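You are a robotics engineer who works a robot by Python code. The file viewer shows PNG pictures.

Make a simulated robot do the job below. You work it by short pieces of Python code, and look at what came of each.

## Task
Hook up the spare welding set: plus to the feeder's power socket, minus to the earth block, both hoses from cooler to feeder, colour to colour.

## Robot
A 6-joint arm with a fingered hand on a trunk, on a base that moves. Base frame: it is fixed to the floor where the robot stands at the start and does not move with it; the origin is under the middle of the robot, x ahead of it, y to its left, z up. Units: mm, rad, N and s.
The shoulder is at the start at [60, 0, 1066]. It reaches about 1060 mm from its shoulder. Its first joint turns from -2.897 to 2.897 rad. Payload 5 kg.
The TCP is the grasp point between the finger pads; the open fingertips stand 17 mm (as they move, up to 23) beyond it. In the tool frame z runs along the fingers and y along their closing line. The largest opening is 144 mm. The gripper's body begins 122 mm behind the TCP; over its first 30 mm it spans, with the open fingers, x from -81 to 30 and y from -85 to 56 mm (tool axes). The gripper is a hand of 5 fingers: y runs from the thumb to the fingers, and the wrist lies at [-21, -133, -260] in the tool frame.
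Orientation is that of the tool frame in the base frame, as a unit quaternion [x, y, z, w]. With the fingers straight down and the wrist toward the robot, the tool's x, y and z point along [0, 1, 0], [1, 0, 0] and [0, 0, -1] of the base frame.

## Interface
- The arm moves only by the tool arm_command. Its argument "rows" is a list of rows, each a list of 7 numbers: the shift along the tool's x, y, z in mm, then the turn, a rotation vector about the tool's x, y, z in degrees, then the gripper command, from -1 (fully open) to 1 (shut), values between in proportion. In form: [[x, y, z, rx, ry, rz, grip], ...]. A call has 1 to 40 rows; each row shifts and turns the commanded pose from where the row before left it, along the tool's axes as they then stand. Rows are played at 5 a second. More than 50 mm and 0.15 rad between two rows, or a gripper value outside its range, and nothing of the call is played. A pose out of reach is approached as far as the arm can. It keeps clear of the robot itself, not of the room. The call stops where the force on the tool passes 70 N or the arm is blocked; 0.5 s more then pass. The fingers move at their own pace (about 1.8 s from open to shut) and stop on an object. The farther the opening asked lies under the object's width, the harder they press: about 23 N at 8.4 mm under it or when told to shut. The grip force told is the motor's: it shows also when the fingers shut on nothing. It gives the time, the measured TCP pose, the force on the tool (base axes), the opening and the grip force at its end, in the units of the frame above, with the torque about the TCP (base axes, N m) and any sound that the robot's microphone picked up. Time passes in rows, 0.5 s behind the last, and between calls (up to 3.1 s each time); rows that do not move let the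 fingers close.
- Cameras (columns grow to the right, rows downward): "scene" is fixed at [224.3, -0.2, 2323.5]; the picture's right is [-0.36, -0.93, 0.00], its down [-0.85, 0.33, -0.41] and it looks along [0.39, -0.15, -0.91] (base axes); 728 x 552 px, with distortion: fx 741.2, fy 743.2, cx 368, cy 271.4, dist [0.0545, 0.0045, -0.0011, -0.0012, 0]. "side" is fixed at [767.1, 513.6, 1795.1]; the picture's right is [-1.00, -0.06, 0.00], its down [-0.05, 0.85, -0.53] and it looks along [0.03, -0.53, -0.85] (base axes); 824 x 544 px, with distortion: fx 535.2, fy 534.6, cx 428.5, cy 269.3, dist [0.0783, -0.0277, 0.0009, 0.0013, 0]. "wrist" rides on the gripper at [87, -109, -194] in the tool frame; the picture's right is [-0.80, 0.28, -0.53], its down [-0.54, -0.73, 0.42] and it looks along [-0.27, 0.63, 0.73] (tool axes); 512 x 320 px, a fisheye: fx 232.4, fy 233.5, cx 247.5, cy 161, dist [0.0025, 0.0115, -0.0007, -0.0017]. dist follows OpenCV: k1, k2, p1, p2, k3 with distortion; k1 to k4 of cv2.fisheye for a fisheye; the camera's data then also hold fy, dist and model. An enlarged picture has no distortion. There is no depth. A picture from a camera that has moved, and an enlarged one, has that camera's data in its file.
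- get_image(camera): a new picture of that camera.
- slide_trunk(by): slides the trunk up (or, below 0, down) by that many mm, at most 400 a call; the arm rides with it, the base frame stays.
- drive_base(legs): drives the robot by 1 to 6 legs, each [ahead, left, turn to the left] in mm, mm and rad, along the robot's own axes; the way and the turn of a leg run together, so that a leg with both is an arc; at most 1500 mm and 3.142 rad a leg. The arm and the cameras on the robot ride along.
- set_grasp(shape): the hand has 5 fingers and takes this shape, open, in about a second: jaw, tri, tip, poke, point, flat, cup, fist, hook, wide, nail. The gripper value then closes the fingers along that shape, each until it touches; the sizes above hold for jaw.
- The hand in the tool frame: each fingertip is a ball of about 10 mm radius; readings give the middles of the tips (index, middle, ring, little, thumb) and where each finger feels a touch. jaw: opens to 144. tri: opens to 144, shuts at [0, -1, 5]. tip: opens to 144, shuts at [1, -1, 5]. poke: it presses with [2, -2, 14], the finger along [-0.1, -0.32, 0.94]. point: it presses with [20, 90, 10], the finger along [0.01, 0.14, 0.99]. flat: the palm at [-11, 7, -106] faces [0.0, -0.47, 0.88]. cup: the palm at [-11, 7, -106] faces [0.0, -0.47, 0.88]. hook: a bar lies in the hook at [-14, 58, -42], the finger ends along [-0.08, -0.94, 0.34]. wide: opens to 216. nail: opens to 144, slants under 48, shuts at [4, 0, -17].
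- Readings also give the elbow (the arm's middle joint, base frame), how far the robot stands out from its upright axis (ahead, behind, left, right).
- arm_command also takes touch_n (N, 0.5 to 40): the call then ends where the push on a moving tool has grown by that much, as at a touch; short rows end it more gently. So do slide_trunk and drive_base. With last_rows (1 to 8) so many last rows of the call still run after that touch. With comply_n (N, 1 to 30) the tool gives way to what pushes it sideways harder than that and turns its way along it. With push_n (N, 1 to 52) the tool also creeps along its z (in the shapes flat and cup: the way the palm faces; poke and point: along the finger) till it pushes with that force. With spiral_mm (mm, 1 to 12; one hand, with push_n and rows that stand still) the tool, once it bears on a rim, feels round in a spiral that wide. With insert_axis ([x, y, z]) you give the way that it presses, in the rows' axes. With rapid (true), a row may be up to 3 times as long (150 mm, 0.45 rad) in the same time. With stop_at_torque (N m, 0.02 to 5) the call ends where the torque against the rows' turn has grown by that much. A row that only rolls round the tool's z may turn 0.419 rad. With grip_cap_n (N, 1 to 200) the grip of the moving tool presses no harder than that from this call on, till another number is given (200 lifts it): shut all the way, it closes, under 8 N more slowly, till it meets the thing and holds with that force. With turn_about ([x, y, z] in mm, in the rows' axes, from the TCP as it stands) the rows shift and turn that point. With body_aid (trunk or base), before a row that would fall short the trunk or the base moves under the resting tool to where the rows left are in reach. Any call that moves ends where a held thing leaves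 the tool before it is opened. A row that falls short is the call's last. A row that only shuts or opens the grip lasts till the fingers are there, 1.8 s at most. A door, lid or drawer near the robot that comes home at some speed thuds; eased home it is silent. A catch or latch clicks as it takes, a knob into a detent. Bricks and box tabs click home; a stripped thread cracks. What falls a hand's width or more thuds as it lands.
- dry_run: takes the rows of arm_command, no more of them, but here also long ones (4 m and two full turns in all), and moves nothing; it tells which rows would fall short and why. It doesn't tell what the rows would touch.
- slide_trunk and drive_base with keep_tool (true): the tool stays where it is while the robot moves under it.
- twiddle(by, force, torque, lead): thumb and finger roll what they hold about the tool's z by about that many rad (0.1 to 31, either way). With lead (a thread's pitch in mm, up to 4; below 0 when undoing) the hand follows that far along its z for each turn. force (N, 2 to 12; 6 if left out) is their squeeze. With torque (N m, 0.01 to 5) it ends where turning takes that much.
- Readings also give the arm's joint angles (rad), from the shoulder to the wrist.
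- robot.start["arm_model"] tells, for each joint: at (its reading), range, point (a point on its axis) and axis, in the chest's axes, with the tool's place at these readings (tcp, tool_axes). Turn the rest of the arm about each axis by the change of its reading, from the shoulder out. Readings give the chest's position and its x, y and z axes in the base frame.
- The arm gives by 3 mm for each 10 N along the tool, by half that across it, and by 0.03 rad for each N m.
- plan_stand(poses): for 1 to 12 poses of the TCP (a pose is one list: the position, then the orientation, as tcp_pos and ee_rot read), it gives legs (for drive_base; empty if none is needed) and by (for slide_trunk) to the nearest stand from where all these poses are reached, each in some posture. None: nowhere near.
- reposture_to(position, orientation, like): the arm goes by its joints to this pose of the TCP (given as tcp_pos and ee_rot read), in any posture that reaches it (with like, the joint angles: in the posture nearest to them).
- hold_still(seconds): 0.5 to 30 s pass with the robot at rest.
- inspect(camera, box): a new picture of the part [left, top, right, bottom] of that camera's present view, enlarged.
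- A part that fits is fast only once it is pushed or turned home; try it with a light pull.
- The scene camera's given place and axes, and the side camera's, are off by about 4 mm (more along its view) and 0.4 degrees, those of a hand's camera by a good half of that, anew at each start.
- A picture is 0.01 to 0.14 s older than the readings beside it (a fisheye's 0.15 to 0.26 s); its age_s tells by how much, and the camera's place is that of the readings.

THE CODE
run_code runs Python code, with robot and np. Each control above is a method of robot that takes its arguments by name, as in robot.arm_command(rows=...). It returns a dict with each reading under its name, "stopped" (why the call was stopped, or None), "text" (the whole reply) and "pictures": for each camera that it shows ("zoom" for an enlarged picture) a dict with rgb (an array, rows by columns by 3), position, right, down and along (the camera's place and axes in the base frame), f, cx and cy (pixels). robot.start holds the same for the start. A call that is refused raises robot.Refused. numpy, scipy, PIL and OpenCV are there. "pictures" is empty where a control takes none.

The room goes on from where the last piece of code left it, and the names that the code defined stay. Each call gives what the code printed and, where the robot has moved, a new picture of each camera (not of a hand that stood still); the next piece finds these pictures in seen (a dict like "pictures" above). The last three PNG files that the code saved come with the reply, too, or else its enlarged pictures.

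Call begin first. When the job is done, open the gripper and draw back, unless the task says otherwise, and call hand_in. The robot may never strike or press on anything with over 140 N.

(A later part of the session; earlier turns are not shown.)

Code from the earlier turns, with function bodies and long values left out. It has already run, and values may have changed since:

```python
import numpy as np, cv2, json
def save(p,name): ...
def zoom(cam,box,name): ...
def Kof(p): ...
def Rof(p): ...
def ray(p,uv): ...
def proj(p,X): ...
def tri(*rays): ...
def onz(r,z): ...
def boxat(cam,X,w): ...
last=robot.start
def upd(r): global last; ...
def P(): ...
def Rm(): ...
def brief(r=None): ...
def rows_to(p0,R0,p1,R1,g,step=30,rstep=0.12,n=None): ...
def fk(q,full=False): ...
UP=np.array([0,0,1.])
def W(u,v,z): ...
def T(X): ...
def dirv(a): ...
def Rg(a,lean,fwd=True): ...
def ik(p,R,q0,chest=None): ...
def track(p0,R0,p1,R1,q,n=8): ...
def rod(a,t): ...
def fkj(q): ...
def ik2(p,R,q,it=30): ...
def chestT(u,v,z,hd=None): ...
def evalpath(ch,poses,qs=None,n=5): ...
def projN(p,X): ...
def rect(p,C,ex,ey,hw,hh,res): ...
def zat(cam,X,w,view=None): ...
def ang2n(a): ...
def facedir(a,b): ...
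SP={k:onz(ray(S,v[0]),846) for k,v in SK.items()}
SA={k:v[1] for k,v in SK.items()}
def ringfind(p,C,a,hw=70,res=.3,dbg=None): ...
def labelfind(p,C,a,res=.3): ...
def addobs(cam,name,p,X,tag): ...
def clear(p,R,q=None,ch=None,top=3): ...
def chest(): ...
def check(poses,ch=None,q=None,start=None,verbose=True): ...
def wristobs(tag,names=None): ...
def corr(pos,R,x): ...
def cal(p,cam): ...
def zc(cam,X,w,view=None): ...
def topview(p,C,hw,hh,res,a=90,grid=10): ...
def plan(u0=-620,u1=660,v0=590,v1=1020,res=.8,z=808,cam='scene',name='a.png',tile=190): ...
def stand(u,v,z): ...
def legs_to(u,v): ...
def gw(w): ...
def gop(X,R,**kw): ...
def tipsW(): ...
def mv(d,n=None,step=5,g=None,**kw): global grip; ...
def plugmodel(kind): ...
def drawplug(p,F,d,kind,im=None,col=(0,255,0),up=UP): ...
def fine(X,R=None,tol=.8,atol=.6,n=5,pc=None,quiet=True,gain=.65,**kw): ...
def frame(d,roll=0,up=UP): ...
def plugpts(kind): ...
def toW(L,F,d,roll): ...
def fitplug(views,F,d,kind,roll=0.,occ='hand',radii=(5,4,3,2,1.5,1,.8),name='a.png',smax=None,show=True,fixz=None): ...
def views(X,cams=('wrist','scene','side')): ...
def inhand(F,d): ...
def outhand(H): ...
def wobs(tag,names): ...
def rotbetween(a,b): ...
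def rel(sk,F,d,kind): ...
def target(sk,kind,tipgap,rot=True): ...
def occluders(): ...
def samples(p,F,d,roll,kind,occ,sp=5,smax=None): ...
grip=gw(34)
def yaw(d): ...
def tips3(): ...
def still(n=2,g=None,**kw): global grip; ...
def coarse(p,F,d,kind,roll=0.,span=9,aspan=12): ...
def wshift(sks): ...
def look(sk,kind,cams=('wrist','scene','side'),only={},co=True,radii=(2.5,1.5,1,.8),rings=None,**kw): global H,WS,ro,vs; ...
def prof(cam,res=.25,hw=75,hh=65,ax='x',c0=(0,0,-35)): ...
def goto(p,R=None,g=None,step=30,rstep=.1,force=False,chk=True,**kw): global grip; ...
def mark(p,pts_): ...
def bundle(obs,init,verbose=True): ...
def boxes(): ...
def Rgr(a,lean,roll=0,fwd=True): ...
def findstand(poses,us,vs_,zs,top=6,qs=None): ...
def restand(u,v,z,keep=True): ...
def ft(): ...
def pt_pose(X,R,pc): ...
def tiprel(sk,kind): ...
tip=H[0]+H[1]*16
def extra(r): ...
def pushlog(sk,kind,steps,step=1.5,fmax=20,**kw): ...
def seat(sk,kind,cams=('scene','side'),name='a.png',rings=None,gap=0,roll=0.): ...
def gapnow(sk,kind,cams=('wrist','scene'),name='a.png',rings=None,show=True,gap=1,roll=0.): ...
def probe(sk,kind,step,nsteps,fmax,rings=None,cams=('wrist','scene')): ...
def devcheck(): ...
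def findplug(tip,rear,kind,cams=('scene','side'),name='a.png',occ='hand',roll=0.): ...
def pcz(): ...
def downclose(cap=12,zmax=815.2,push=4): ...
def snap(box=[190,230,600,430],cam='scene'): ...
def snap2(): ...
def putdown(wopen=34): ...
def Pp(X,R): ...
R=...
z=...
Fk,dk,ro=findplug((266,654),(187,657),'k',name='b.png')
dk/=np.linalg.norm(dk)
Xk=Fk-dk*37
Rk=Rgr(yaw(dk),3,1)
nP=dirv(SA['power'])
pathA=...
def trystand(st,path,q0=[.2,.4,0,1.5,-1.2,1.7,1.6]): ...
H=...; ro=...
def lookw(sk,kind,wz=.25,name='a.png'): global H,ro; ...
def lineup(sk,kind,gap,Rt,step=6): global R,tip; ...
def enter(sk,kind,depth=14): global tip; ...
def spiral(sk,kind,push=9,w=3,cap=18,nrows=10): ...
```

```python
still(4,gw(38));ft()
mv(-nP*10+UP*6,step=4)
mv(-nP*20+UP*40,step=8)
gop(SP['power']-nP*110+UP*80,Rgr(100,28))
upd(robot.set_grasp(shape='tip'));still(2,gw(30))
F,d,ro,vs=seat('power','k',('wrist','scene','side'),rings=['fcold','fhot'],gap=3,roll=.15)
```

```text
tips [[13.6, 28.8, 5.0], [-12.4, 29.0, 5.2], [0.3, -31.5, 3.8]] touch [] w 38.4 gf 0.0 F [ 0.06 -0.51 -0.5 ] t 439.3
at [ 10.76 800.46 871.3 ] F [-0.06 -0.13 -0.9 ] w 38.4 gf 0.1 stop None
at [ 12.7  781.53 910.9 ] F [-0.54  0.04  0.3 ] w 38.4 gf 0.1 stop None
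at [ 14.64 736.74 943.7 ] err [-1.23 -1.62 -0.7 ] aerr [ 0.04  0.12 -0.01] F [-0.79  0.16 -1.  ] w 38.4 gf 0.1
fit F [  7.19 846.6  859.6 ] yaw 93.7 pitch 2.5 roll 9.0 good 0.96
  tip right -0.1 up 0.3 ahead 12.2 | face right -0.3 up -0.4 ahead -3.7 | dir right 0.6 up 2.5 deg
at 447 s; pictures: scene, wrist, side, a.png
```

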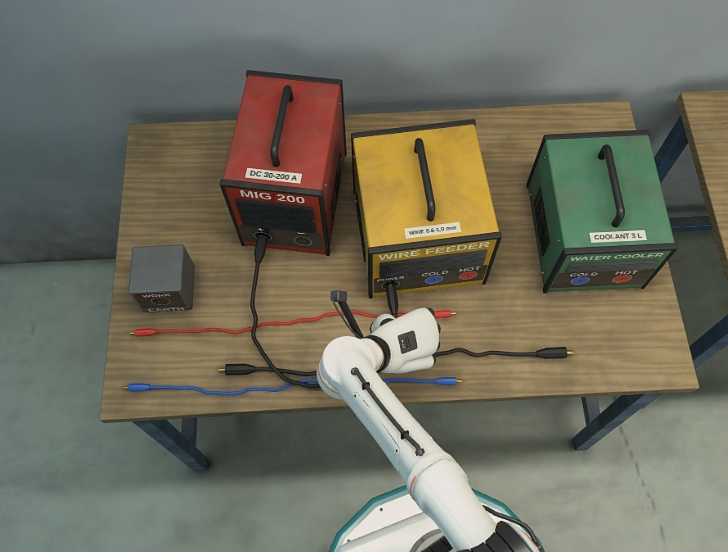

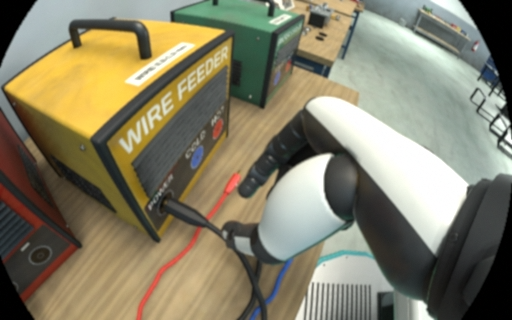

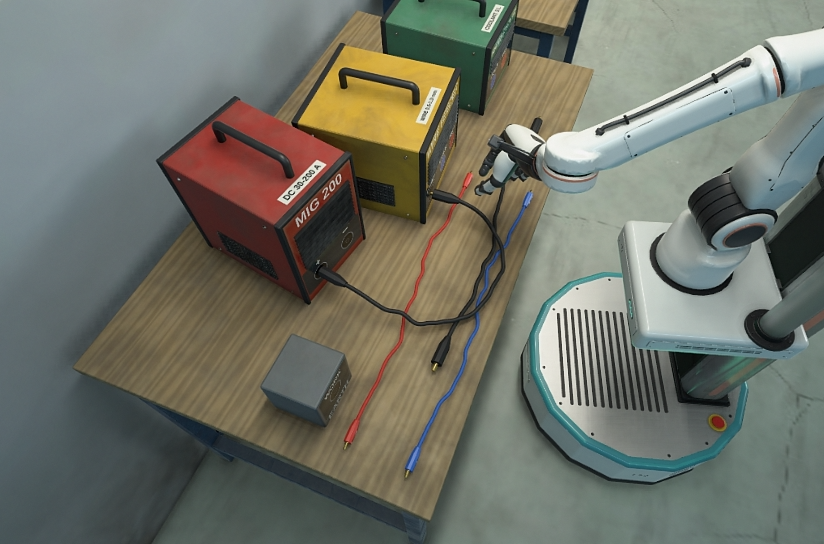

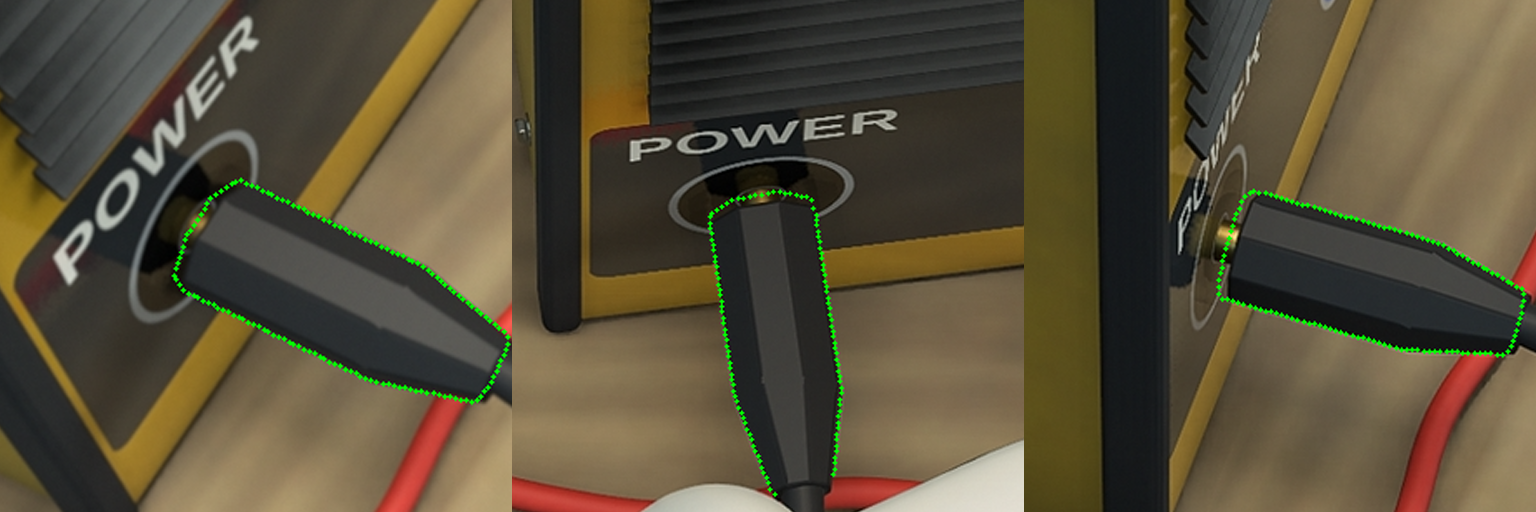

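```python
F,d,ro,vs=seat('power','k',('wrist','scene','side'),rings=['fcold','fhot'],gap=6,roll=.15,name='b.png')
def regrip(sk,F,d,back,lean,roll=0,w=28):
    n_=dirv(SA[sk]);Rp=Rgr(yaw(d),lean,roll);Xp=F-d*back-UP*.4
    gop(Xp-n_*15+UP*45,Rp,g=gw(w));fine(Xp+UP*20,Rp,n=2);fine(Xp,Rp,touch_n=4,n=5,tol=.7)
    still(4,1.0,grip_cap_n=200);ft()
def probe(sk,kind,step,nsteps,fmax,rings=None,cams=('wrist','scene'),g0=1.5,roll=0.,until=None,gmax=99):
    n_=dirv(SA[sk]);g_=g0
    for i in range(nsteps):
        r=pushlog(sk,kind,1,step=step,fmax=99);F,d,roll=gapnow(sk,kind,cams=cams,rings=rings,show=True,gap=g_-(.5 if step>0 else 0),roll=roll);g_=-(F-SP[sk])@n_
        if abs(np.array(r['mean force'])@n_)>fmax or g_>gmax or r['stopped'] or (until and g_<until): break
    return g_
regrip('power',F,d,49,27,roll=np.degrees(ro)*.7);H=inhand(F,d)
g_=probe('power','k',2.5,5,15,rings=['fcold','fhot'],cams=('wrist','scene','side'),g0=-(F-SP['power'])@nP,roll=ro)
```

```text
fit F [  7.33 844.98 859.57] yaw 93.6 pitch 2.2 roll 8.6 good 0.95
  tip right -0.1 up 0.2 ahead 10.6 | face right -0.3 up -0.4 ahead -5.4 | dir right 0.7 up 2.2 deg
at [ 12.19 781.79 906.6 ] err [ 1.02  2.92 -0.14] aerr [ 0.03 -0.15  0.18] F [-0.28  0.22 -0.4 ] w 25.8 gf 0.0
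fine: err [-0.47 -1.09  0.06] aerr [ 0.12 -0.02  0.21] F [ 0.15 -0.48  0.  ] n 1
fine: err [-0.66 -0.53 -0.64] aerr [-0.01  0.07  0.23] F [ 0.85 -0.04 -0.3 ] n 4
   tips [[1.2, 15.1, 5.3], [-12.0, -4.0, -82.0], [-0.1, -17.4, 4.5]] touch [[2.2, 9.8, 6.3], [2.1, -9.4, 4.3]] w 13.8 gf 23.2 F [ 0.08 -1.87  0.4 ] t 456.9
face ahead -4.9 right 0.2 up -0.5 | F along -5.7 right -0.5 up 0.3 gf 22.8 tipx [1.2, -11.3, -0.8] []
fit F [  7.27 844.77 859.97] yaw 94.5 pitch 3.1 roll 9.5 good 0.94
  tip right -0.4 up 0.8 ahead 10.4 | face right -0.4 up -0.0 ahead -5.6 | dir right -0.2 up 3.1 deg
face ahead -3.7 right 2.1 up -0.1 | F along -10.2 right 0.2 up 0.4 gf 23.1 tipx [1.2, -11.3, -0.8] []
fit F [  7.48 844.75 859.89] yaw 95.2 pitch 3.7 roll 9.6 good 0.96
  tip right -0.4 up 0.9 ahead 10.4 | face right -0.2 up -0.1 ahead -5.6 | dir right -0.9 up 3.7 deg
face ahead -3.2 right 2.4 up -0.4 | F along -14.7 right -0.1 up 0.9 gf 22.7 tipx [1.2, -11.3, -0.8] []
fit F [  7.53 845.05 859.81] yaw 95.5 pitch 3.9 roll 10.1 good 0.95
  tip right -0.4 up 0.9 ahead 10.7 | face right -0.1 up -0.2 ahead -5.3 | dir right -1.2 up 3.9 deg
face ahead -2.3 right 2.0 up 1.2 | F along -17.7 right 0.8 up -0.1 gf 22.7 tipx [0.8, -11.3, -2.3] []
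fit F [  7.62 845.45 859.82] yaw 95.9 pitch 3.4 roll 10.2 good 0.95
  tip right -0.4 up 0.8 ahead 11.1 | face right 0.0 up -0.2 ahead -4.9 | dir right -1.6 up 3.4 deg
at 461 s; pictures: scene, wrist, side, b.png, a.png
```

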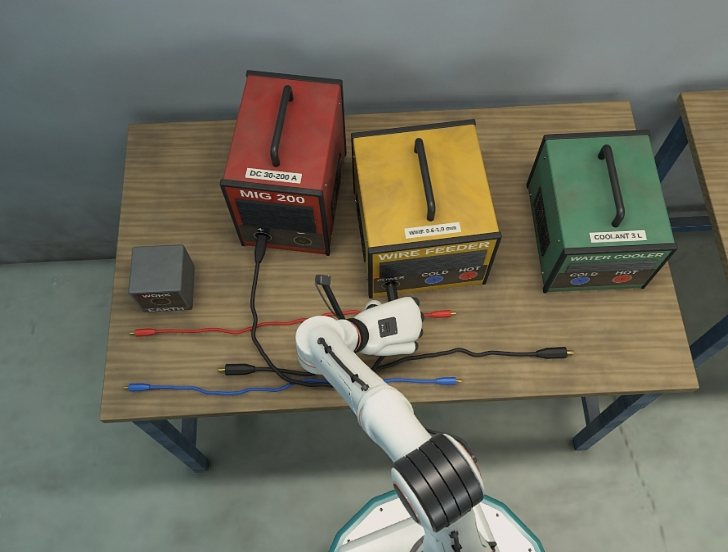

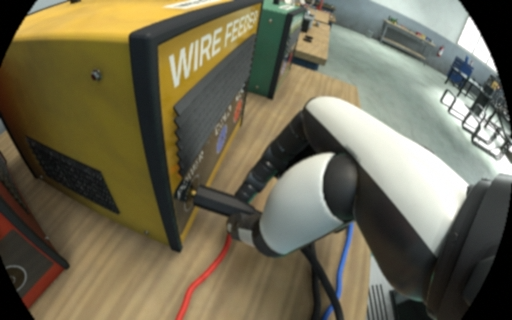

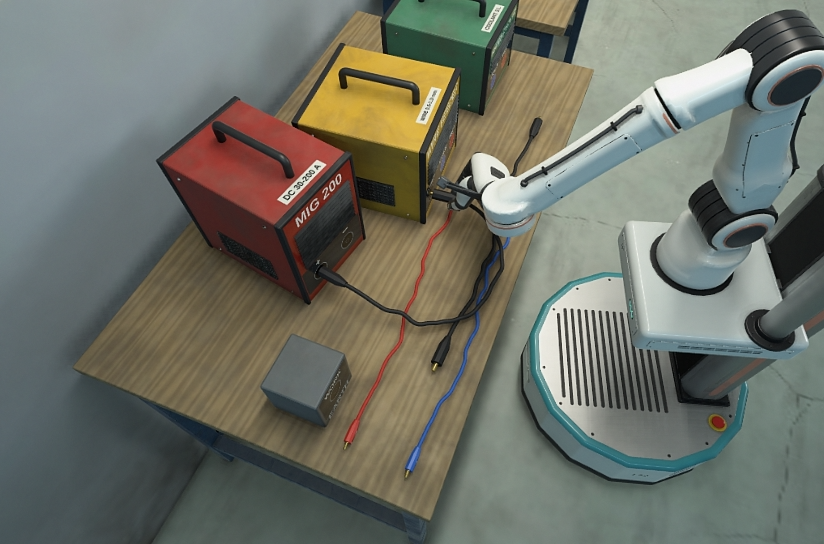

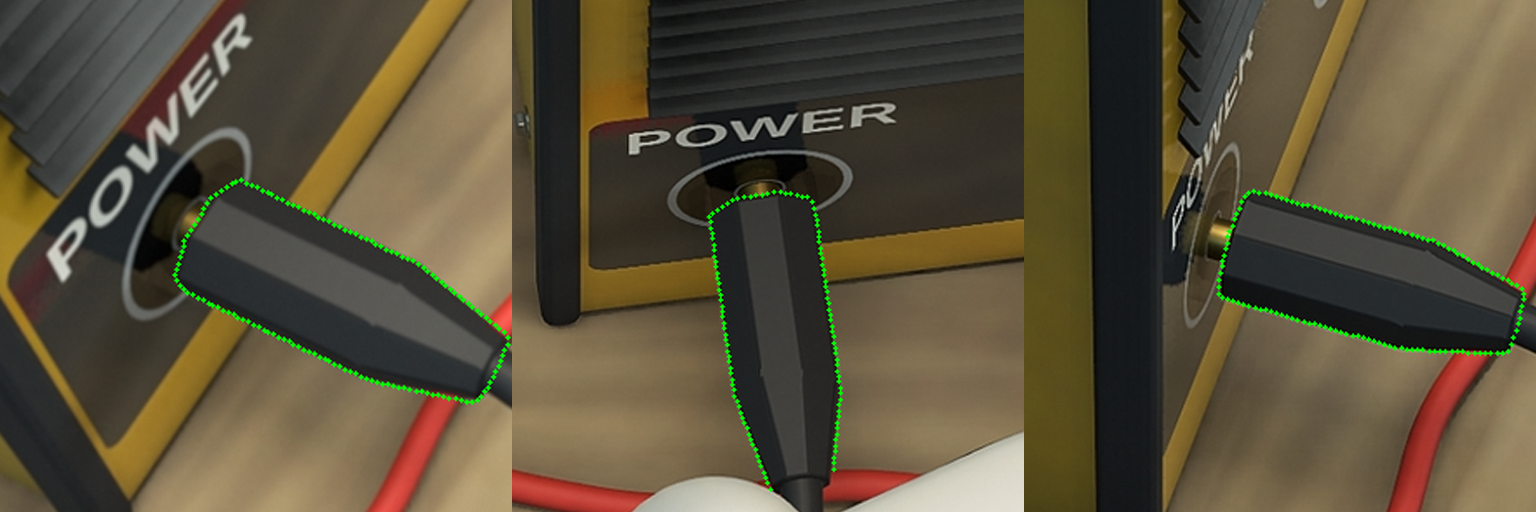

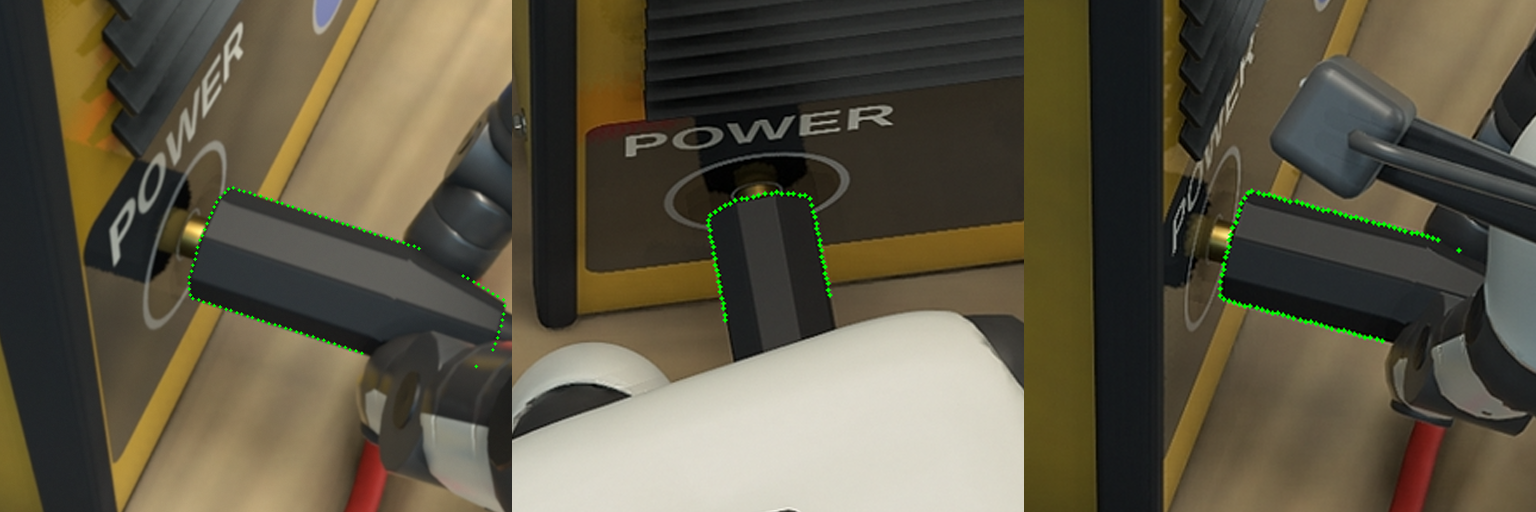

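```python
def level(sk,kind,d,back,k=1.0):
    e_=dirv(SA[sk]-90);sh=(e_*(d@e_)+UP*d[2])*back*k;s=Rm().T@sh/2
    upd(robot.arm_command(rows=[[*map(float,s),0,0,0,grip]]*2+[[0,0,0,0,0,0,grip]]*2));print('level by',T(sh),'F',T(last['mean force']),extra(last))
def home(sk,kind,back,rings,cams,g0,roll,fmax=30,step=2,nmax=8,until=.8,lev=True):
    n_=dirv(SA[sk]);g_=g0
    for i in range(nmax):
        F,d,roll=gapnow(sk,kind,cams=cams,rings=rings,gap=g_,roll=roll);g_=-(F-SP[sk])@n_
        if g_<until or abs(np.array(last.get('mean force',last['force']))@n_)>fmax: break
        if lev and np.degrees(np.arccos(d@n_))>1.2: level(sk,kind,d,back,.8)
        r=pushlog(sk,kind,1,step=step,fmax=99);g_-=.5
        if r['stopped']: break
    return g_,roll
g_,ro=home('power','k',54,['fcold','fhot'],('wrist','scene','side'),4.9,ro,nmax=5);ft()
```

```text
fit F [  7.6  845.47 859.86] yaw 96.0 pitch 3.5 roll 10.2 good 0.94
  tip right -0.5 up 0.9 ahead 11.1 | face right 0.0 up -0.1 ahead -4.9 | dir right -1.7 up 3.5 deg
level by [-1.3  -0.1   2.65] F [  3.01 -12.35  -1.18] ['heard: snap']
face ahead 1.9 right 1.9 up 1.1 | F along -11.9 right 1.7 up -1.3 gf 22.4 tipx [0.8, -11.3, -2.3] []
fit F [  6.96 849.97 860.45] yaw 95.7 pitch 2.5 roll 10.1 good 0.99
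  tip right -0.7 up 1.2 ahead 15.6 | face right -0.3 up 0.5 ahead -0.4 | dir right -1.4 up 2.5 deg
   tips [[0.8, 16.2, 6.5], [-11.3, -2.3, -82.4], [-2.3, -17.7, 4.0]] touch [[2.1, 9.2, 6.0], [-0.1, -9.9, 4.3]] w 13.8 gf 22.4 F [  1.17 -12.03  -0.7 ] t 462.4
at 462 s; pictures: scene, wrist, side, a.png
```

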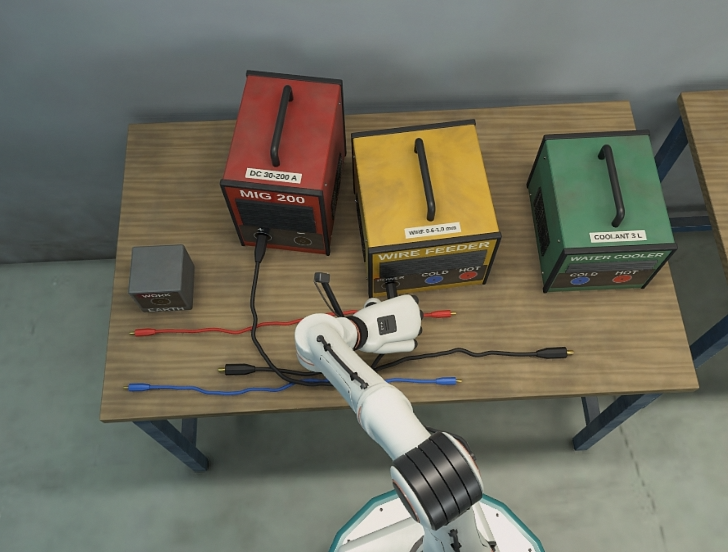

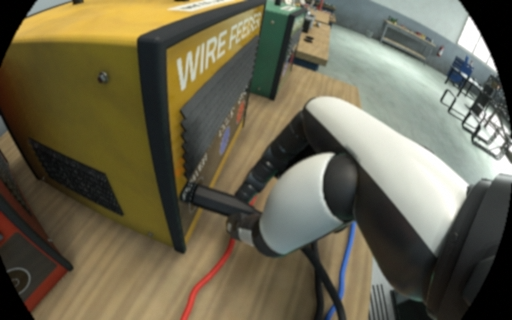

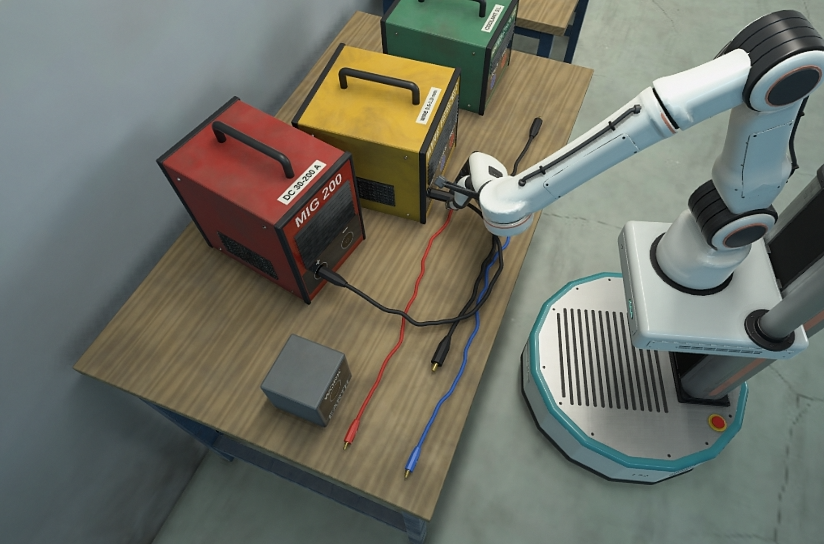

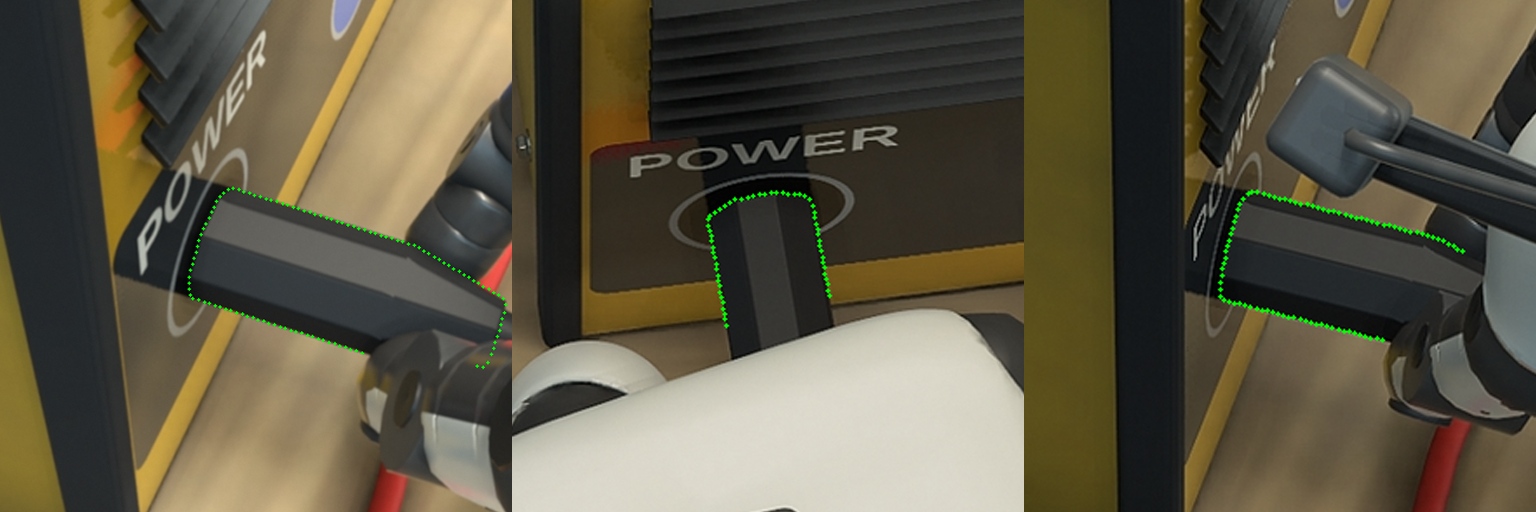

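```python
def tug(sk,kind,rings,cams,roll,f=4.5):
    n_=dirv(SA[sk])
    for i in range(10):
        fa=np.array(last.get('mean force',last['force']))@n_
        if fa>f: break
        pushlog(sk,kind,1,step=-2.5 if fa<-5 else -1.2,fmax=99)
    F,d,roll=gapnow(sk,kind,cams=cams,rings=rings,gap=.5,roll=roll,name='b.png')
    pushlog(sk,kind,1,step=2,fmax=99)
    return -(F-SP[sk])@n_
def letgo(sk,w=36):
    n_=dirv(SA[sk]);still(3,gw(w));print(extra(last));mv(-n_*8+UP*30,step=6);mv(-n_*25+UP*40,step=10)
tug('power','k',['fcold','fhot'],('wrist','scene','side'),ro)
letgo('power')
gop(W(60,700,980),Rgr(110,15))
F,d,ro,vs=seat('power','k',('scene','side'),gap=.5,roll=.15);devcheck()
```

```text
face ahead 1.0 right 0.6 up 3.5 | F along -8.2 right 1.9 up -1.2 gf 23.2 tipx [0.8, -11.3, -1.2] []
face ahead 1.7 right 0.5 up 2.2 | F along -3.0 right 2.7 up -0.9 gf 23.1 tipx [0.8, -11.3, -1.2] []
face ahead 1.5 right 0.2 up 2.3 | F along -0.0 right 2.3 up -1.5 gf 23.6 tipx [0.8, -11.3, -1.2] []
face ahead 1.5 right 0.1 up 2.3 | F along 0.7 right 2.9 up -1.0 gf 22.9 tipx [0.8, -11.3, -1.2] []
face ahead -0.1 right 0.6 up 1.9 | F along 4.4 right 1.8 up -1.6 gf 22.7 tipx [2.8, -11.3, 0.0] []
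face ahead -0.5 right 0.4 up 1.9 | F along 4.6 right 3.3 up -1.0 gf 23.1 tipx [2.8, -11.3, 0.1] []
fit F [  6.65 850.05 860.62] yaw 94.3 pitch 1.8 roll 9.5 good 0.99
  tip right -0.6 up 1.1 ahead 15.7 | face right -0.6 up 0.6 ahead -0.3 | dir right 0.0 up 1.8 deg
face ahead -0.1 right 0.4 up 1.8 | F along -0.7 right 2.3 up -0.6 gf 23.2 tipx [2.8, -11.3, 0.1] []
[]
at [ 10.17 790.59 893.9 ] F [-0.03  0.1  -0.3 ] w 37.5 gf 0.0 stop None
at [ 12.1  764.62 934.2 ] F [-0.5   0.57 -0.3 ] w 37.5 gf 0.0 stop None
at [ 58.4  699.44 984.1 ] err [-2.03  0.74 -0.73] aerr [ 0.04 -0.27  0.05] F [-0.13  0.06  1.1 ] w 37.5 gf 0.0
fit F [  6.86 851.35 860.02] yaw 93.5 pitch 0.3 roll 9.2 good 0.90
  tip right -0.0 up 0.1 ahead 17.0 | face right -0.3 up 0.0 ahead 1.0 | dir right 0.8 up 0.3 deg
lmig moved [ 0.01 -0.    0.  ] angle 79.5 109.8 21.9
lfeed moved [-0.09  0.05  0.  ] angle 94.3 109.9 22.1
lcool moved [ 0.04 -0.06  0.  ] angle 89.5 110.2 22.2
at 476 s; pictures: scene, wrist, side, b.png, a.png
```

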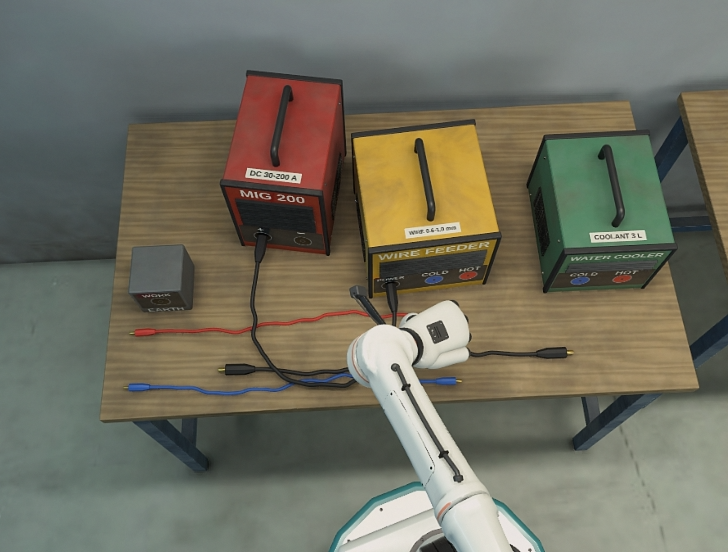

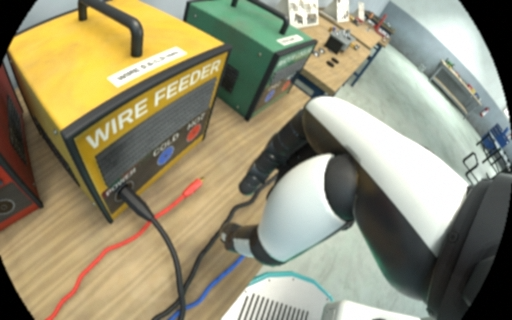

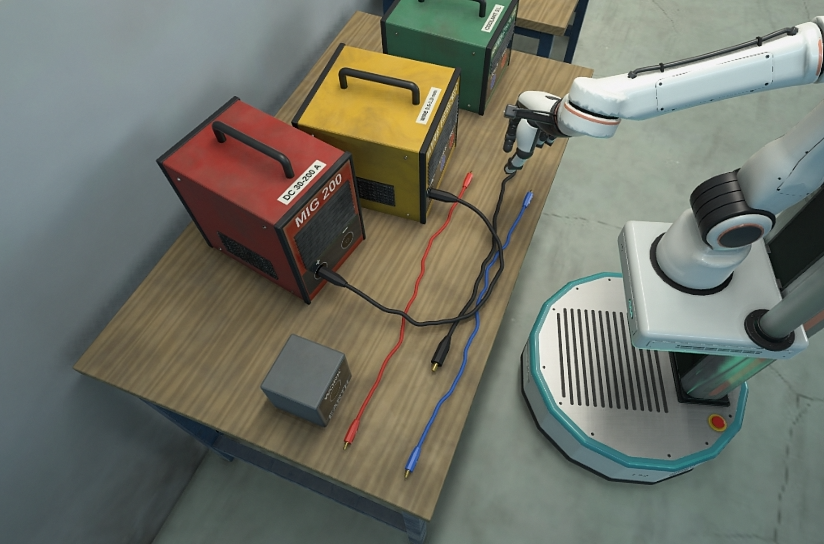

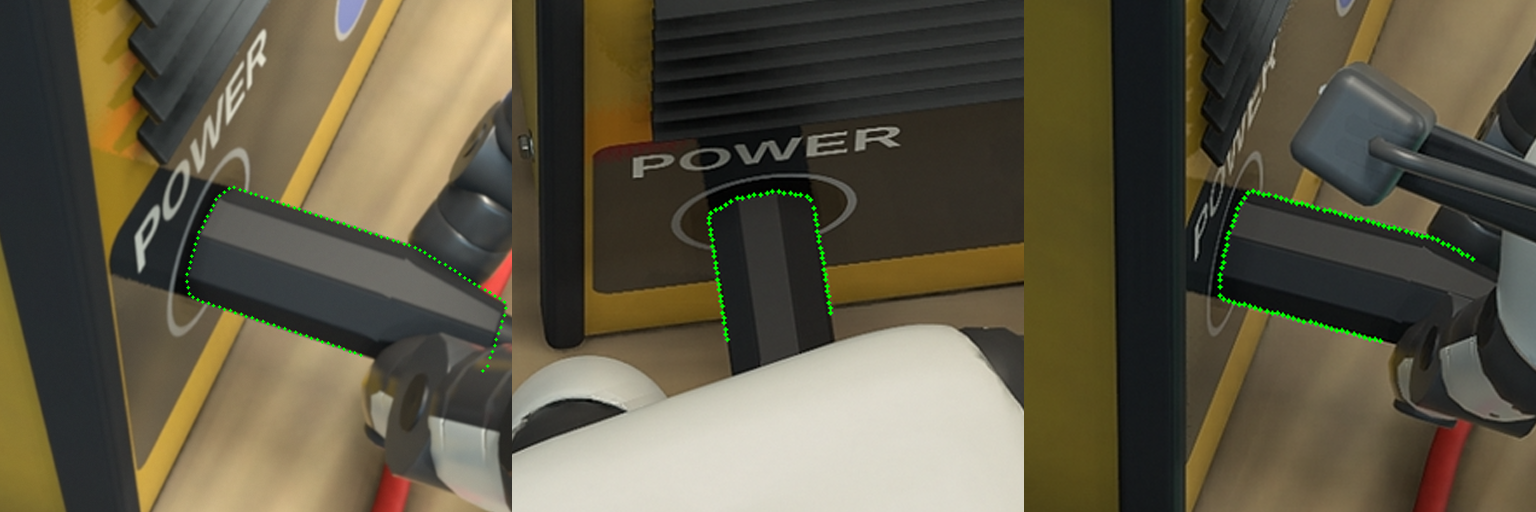

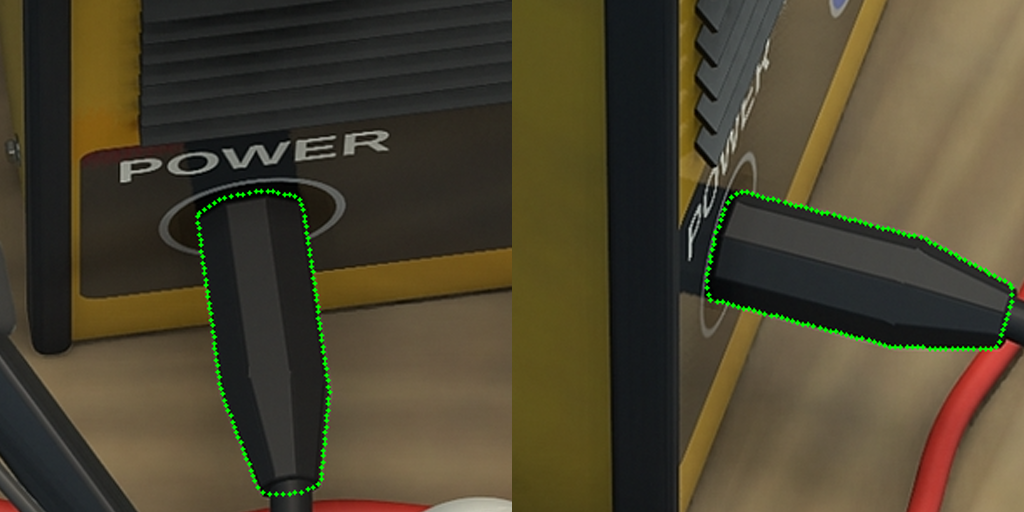

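```python
gop(W(150,660,1000),Rgr(140,10))
plan(name='a.png')
Fk,dk,ro=findplug((-369,698),(-291,696),'k',name='b.png')
dk[2]=0;dk/=np.linalg.norm(dk);Xk=Fk-dk*38;Rk=Rgr(yaw(dk),3,2)
z=zc('scene',SP['earth'],120);print(T(ringfind(z,SP['earth'],90,hw=40)[0]-SP['earth']))
# the block's yaw from its top edges
c_=W(-485,890,915);save(np.hstack([topview(zc(cam,c_,135),c_,75,75,.25) for cam in('scene','side')]),'c.png')
nE=dirv(90)
pathA=[Pp(Xk+UP*90,Rk),Pp(Xk+UP*2,Rk),Pp(W(-400,705,870),Rgr(150,3,2)),Pp(SP['earth']-nE*90,Rgr(94,33,2)),Pp(SP['earth']-nE*39,Rgr(88,3,2))]
res=findstand(pathA,range(-700,-199,100),(60,130,200),(750,850,950))
```

```text
to [ 151.  659. 1005.] smin 0.23 marg -0.19 err 0.2 (131, 'idxP', 'feedg') [ 0.45 -0.59  0.    2.35 -0.52  0.89  0.52]
Traceback (most recent call last):
  File "code81", line 2, in <module>
    gop(W(150,660,1000),Rgr(140,10))
    ~~~^^^^^^^^^^^^^^^^^^^^^^^^^^^^^
  File "code20", line 4, in gop
    def gop(X,R,**kw): return goto(np.array(X)-R@PC,R,**kw)
                              ~~~~^^^^^^^^^^^^^^^^^^^^^^^^^
  File "code38", line 7, in goto
    check([(p,R)]);raise RuntimeError('path check failed')
                   ^^^^^^^^^^^^^^^^^^^^^^^^^^^^^^^^^^^^^^^
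RuntimeError: path check failed
at 476 s; pictures: none, as the robot has not moved
```

```python
Fk,dk,ro=findplug((-369,698),(-291,696),'k',name='b.png')
dk[2]=0;dk/=np.linalg.norm(dk);Xk=Fk-dk*38;Rk=Rgr(yaw(dk),3,2)
z=zc('scene',SP['earth'],120);print(T(ringfind(z,SP['earth'],90,hw=40)[0]-SP['earth']))
c_=W(-485,890,915);save(np.hstack([topview(zc(cam,c_,135),c_,75,75,.25) for cam in('scene','side')]),'c.png')
nE=dirv(90)
pathA=[Pp(Xk+UP*90,Rk),Pp(Xk+UP*2,Rk),Pp(W(-400,705,870),Rgr(150,3,2)),Pp(SP['earth']-nE*90,Rgr(94,33,2)),Pp(SP['earth']-nE*39,Rgr(88,3,2))]
res=findstand(pathA,range(-700,-199,100),(60,130,200),(750,850,950))
```

```text
fit F [-352.13  697.19  811.01] yaw 177.8 pitch 0.8 roll -2.6 good 0.94
[ 0.02 -0.   -0.01]
(0.22, 0.22, 0.44, -600, 60, 850, (999,))
(0.2, 0.2, 0.51, -700, 60, 850, (999,))
(0.2, 0.2, 0.4, -500, 60, 850, (999,))
(0.18, 0.18, 0.33, -700, 130, 850, (999,))
(0.17, 0.24, 0.28, -700, 130, 750, (999,))
(0.15, 0.21, 0.25, -600, 130, 850, (999,))
at 476 s; pictures: b.png, c.png
```

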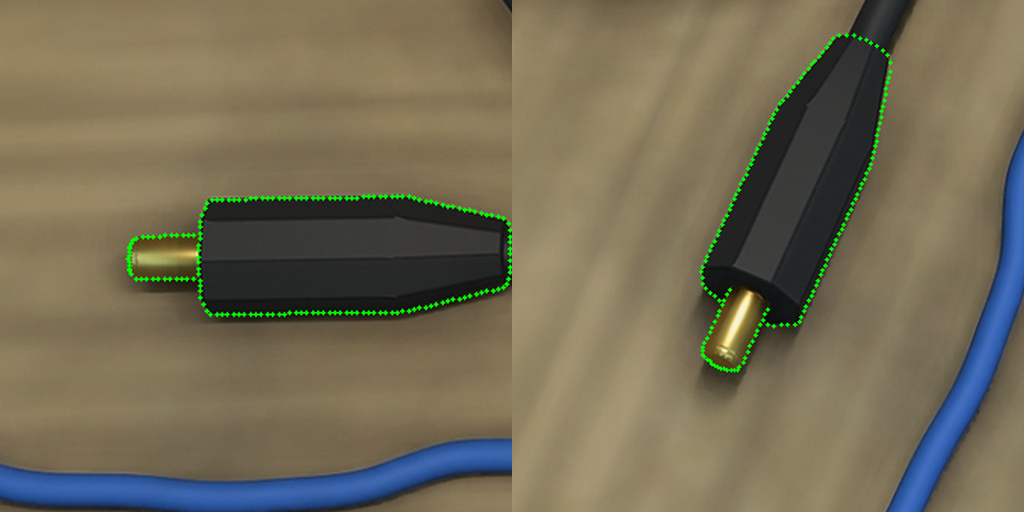

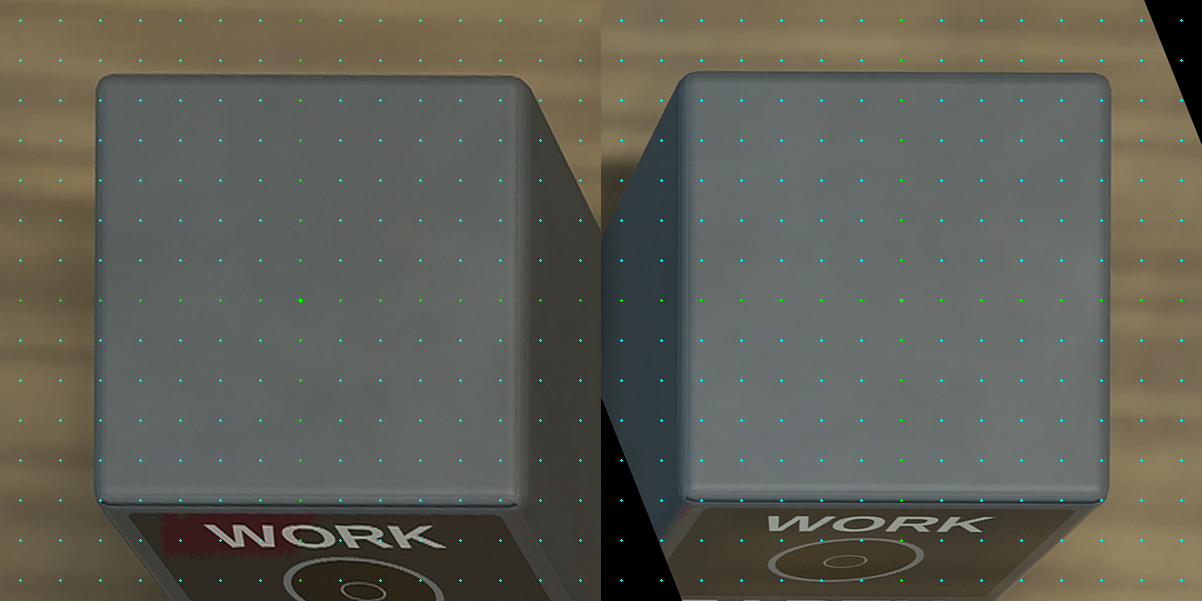

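```python
SA['earth']=89.7;nE=dirv(89.7)
upd(robot.set_grasp(shape='tri'));still(2,gw(33))
restand(-560,60,None,keep=False)
gop(W(-450,660,960),Rgr(140,5))
restand(None,None,850)
gop(Xk+UP*70,Rk)
X=Xk.copy();X[2]=835;fine(X,Rk,tol=.8,touch_n=5)
v=zc('wrist',Fk-dk*20,110);save(drawplug(v,Fk,dk,'k'),'b.png')
if downclose():
    H=inhand(Fk,dk);mv(UP*15,step=4);ft();ro=0.
    look(None,'k',('wrist',))
```

```text
base None
chest [-563.07   52.88  979.6 ] tcp [-602.75  536.77  984.8 ] [-0.07 -0.34  0.    2.24 -1.11  1.33  1.6 ]
at [-449.77  660.39  963.3 ] err [-0.16  0.75 -1.68] aerr [-0.09 -0.06 -0.17] F [-0.6  -0.09  0.5 ] w 33.4 gf 0.0
trunk None
chest [-563.1    53.29  848.5 ] tcp [-449.45  661.33  965.6 ] [ 0.49 -0.07  0.    1.69 -0.59  1.09  0.36]
at [-313.64  693.79  882.2 ] err [ 0.26 -1.78 -3.8 ] aerr [-0.15  0.05  0.07] F [0.82 0.37 0.7 ] w 33.4 gf 0.2
fine: err [-0.08 -0.11 -0.39] aerr [-0.08  0.14  0.23] F [-0.16 -0.16  0.1 ] n 2
at [-314.01  694.93  817.4 ] F [-0.29 -0.09  0.2 ] w 33.2 gf 0.1 stop stopped in row 13: the force on the tool changed by as much as was asked; the commanded pose now lies on the row's line, as far along as the tool got
[[-325.6, 722.8, 812.7], [-301.8, 720.7, 811.5], [-315.3, 667.4, 812.8]]
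   tips [[12.2, 27.3, 6.2], [-11.7, 26.0, 6.1], [0.1, -27.7, 3.8]] touch [] w 33.2 gf 0.1 F [-0.29 -0.09  0.2 ] t 497.3
pinch z 812.2
[[-325.7, 712.4, 812.9], [-301.4, 710.1, 811.1], [-314.8, 674.8, 813.1]] None
   tips [[11.8, 16.4, 5.6], [-12.6, 14.9, 6.0], [-0.3, -20.7, 3.5]] touch [[11.5, 8.8, 6.1], [-11.5, 7.9, 5.0], [1.2, -14.4, 7.3]] w 14.4 gf 12.2 F [-0.12  0.38  4.  ] t 500.4
at [-314.84  694.56  830.1 ] F [ 0.5  -0.89 -0.5 ] w 14.4 gf 12.1 stop None
   tips [[11.8, 16.4, 5.6], [-12.9, 16.5, 6.3], [-0.3, -20.7, 3.5]] touch [[11.9, 8.5, 5.7], [-11.1, 7.9, 4.9], [0.4, -11.8, 5.0]] w 14.4 gf 12.1 F [ 0.5  -0.89 -0.5 ] t 501.4
  wshift [0. 0. 0.] []
fit F [-353.89  694.76  822.  ] yaw 179.2 pitch -1.5 roll 4.5 good 0.93
  H [38.42 -1.47  9.91] [-1.22  4.68]
at 502 s; pictures: scene, wrist, side, b.png, a.png
```

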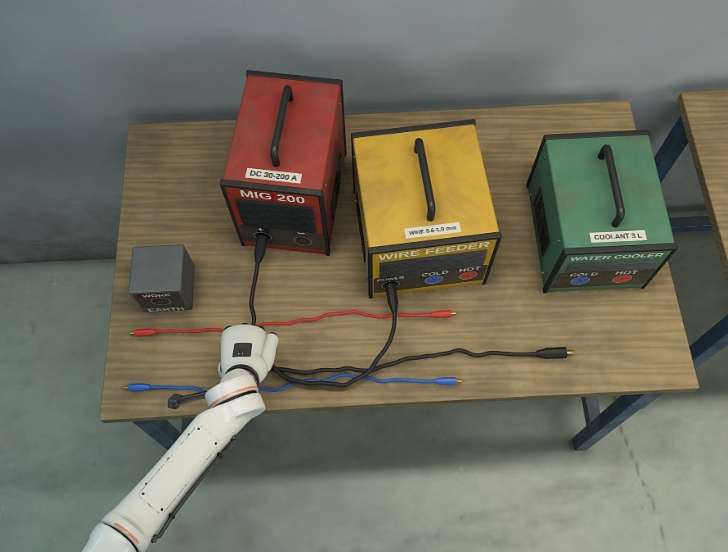

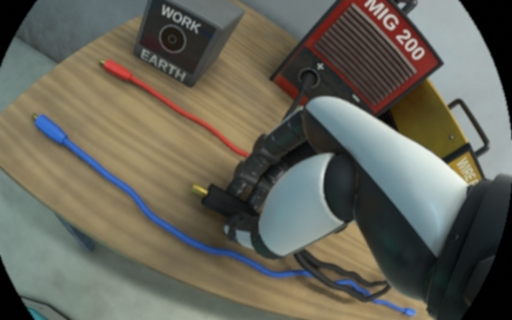

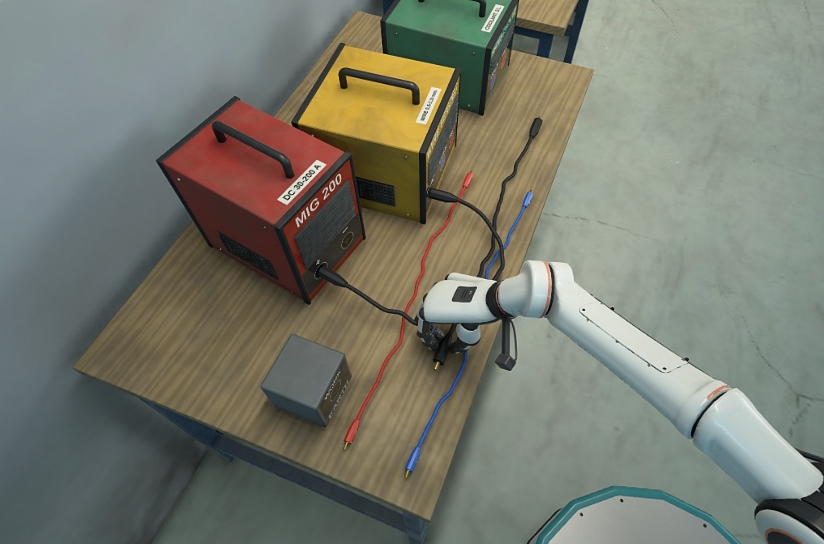

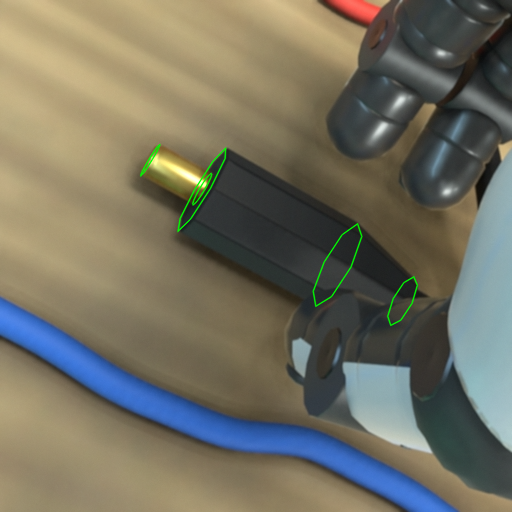

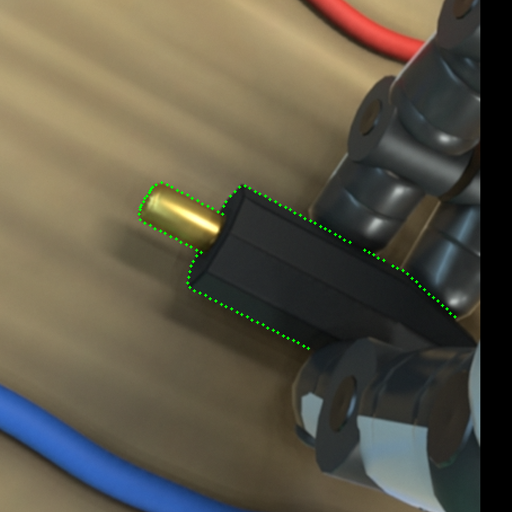

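```python
gop(W(-400,705,865),Rgr(165,3,2),step=10,rstep=.05);ims=[snap([100,230,600,440])]
gop(W(-465,735,885),Rgr(120,15,2),step=10,rstep=.05);ft()
gop(SP['earth']-nE*85+UP*3,Rgr(92,33,2),step=8,rstep=.05);ft();ims.append(snap([100,230,600,440]))
save(np.vstack(ims),'b.png')
look('earth','k',rings=['earth'])
```

```text
at [-398.02  704.33  870.9 ] err [ 1.72 -0.35  0.91] aerr [ 0.22  0.21 -0.18] F [ 0.61  0.72 -2.  ] w 14.8 gf 12.2
at [-464.89  734.44  889.7 ] err [-0.45  0.73 -0.13] aerr [ 0.12 -0.43  0.31] F [ 0.86  0.28 -0.9 ] w 14.8 gf 11.9
   tips [[12.2, 17.0, 6.0], [-12.9, 16.5, 6.3], [-1.1, -21.1, 3.9]] touch [[11.0, 9.8, 5.0], [-11.9, 8.4, 6.7], [0.4, -13.3, 5.7]] w 14.8 gf 11.9 F [ 0.86  0.28 -0.9 ] t 508.0
at [-485.24  753.06  866.3 ] err [-0.04 -0.06 -0.94] aerr [-0.1   0.04 -0.17] F [ 0.09 -0.29 -1.1 ] w 14.8 gf 11.9
   tips [[12.2, 17.0, 6.0], [-12.2, 16.2, 6.5], [-0.2, -20.7, 3.6]] touch [[10.9, 8.6, 5.3], [-10.8, 8.0, 5.8], [1.3, -12.8, 4.6]] w 14.8 gf 11.9 F [ 0.09 -0.29 -1.1 ] t 510.8
  wshift [-0.88  0.49 -0.19] ['earth']
fit F [-491.98  790.2   880.1 ] yaw 100.3 pitch 29.7 roll 3.9 good 0.96
  H [38.6  -4.21  8.12] [-6.42  2.72]
  tip right -9.6 up 28.0 ahead -37.0 | face right -7.0 up 20.1 ahead -50.7 | dir right -9.2 up 29.7 deg
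at 511 s; pictures: scene, wrist, side, b.png, a.png
```

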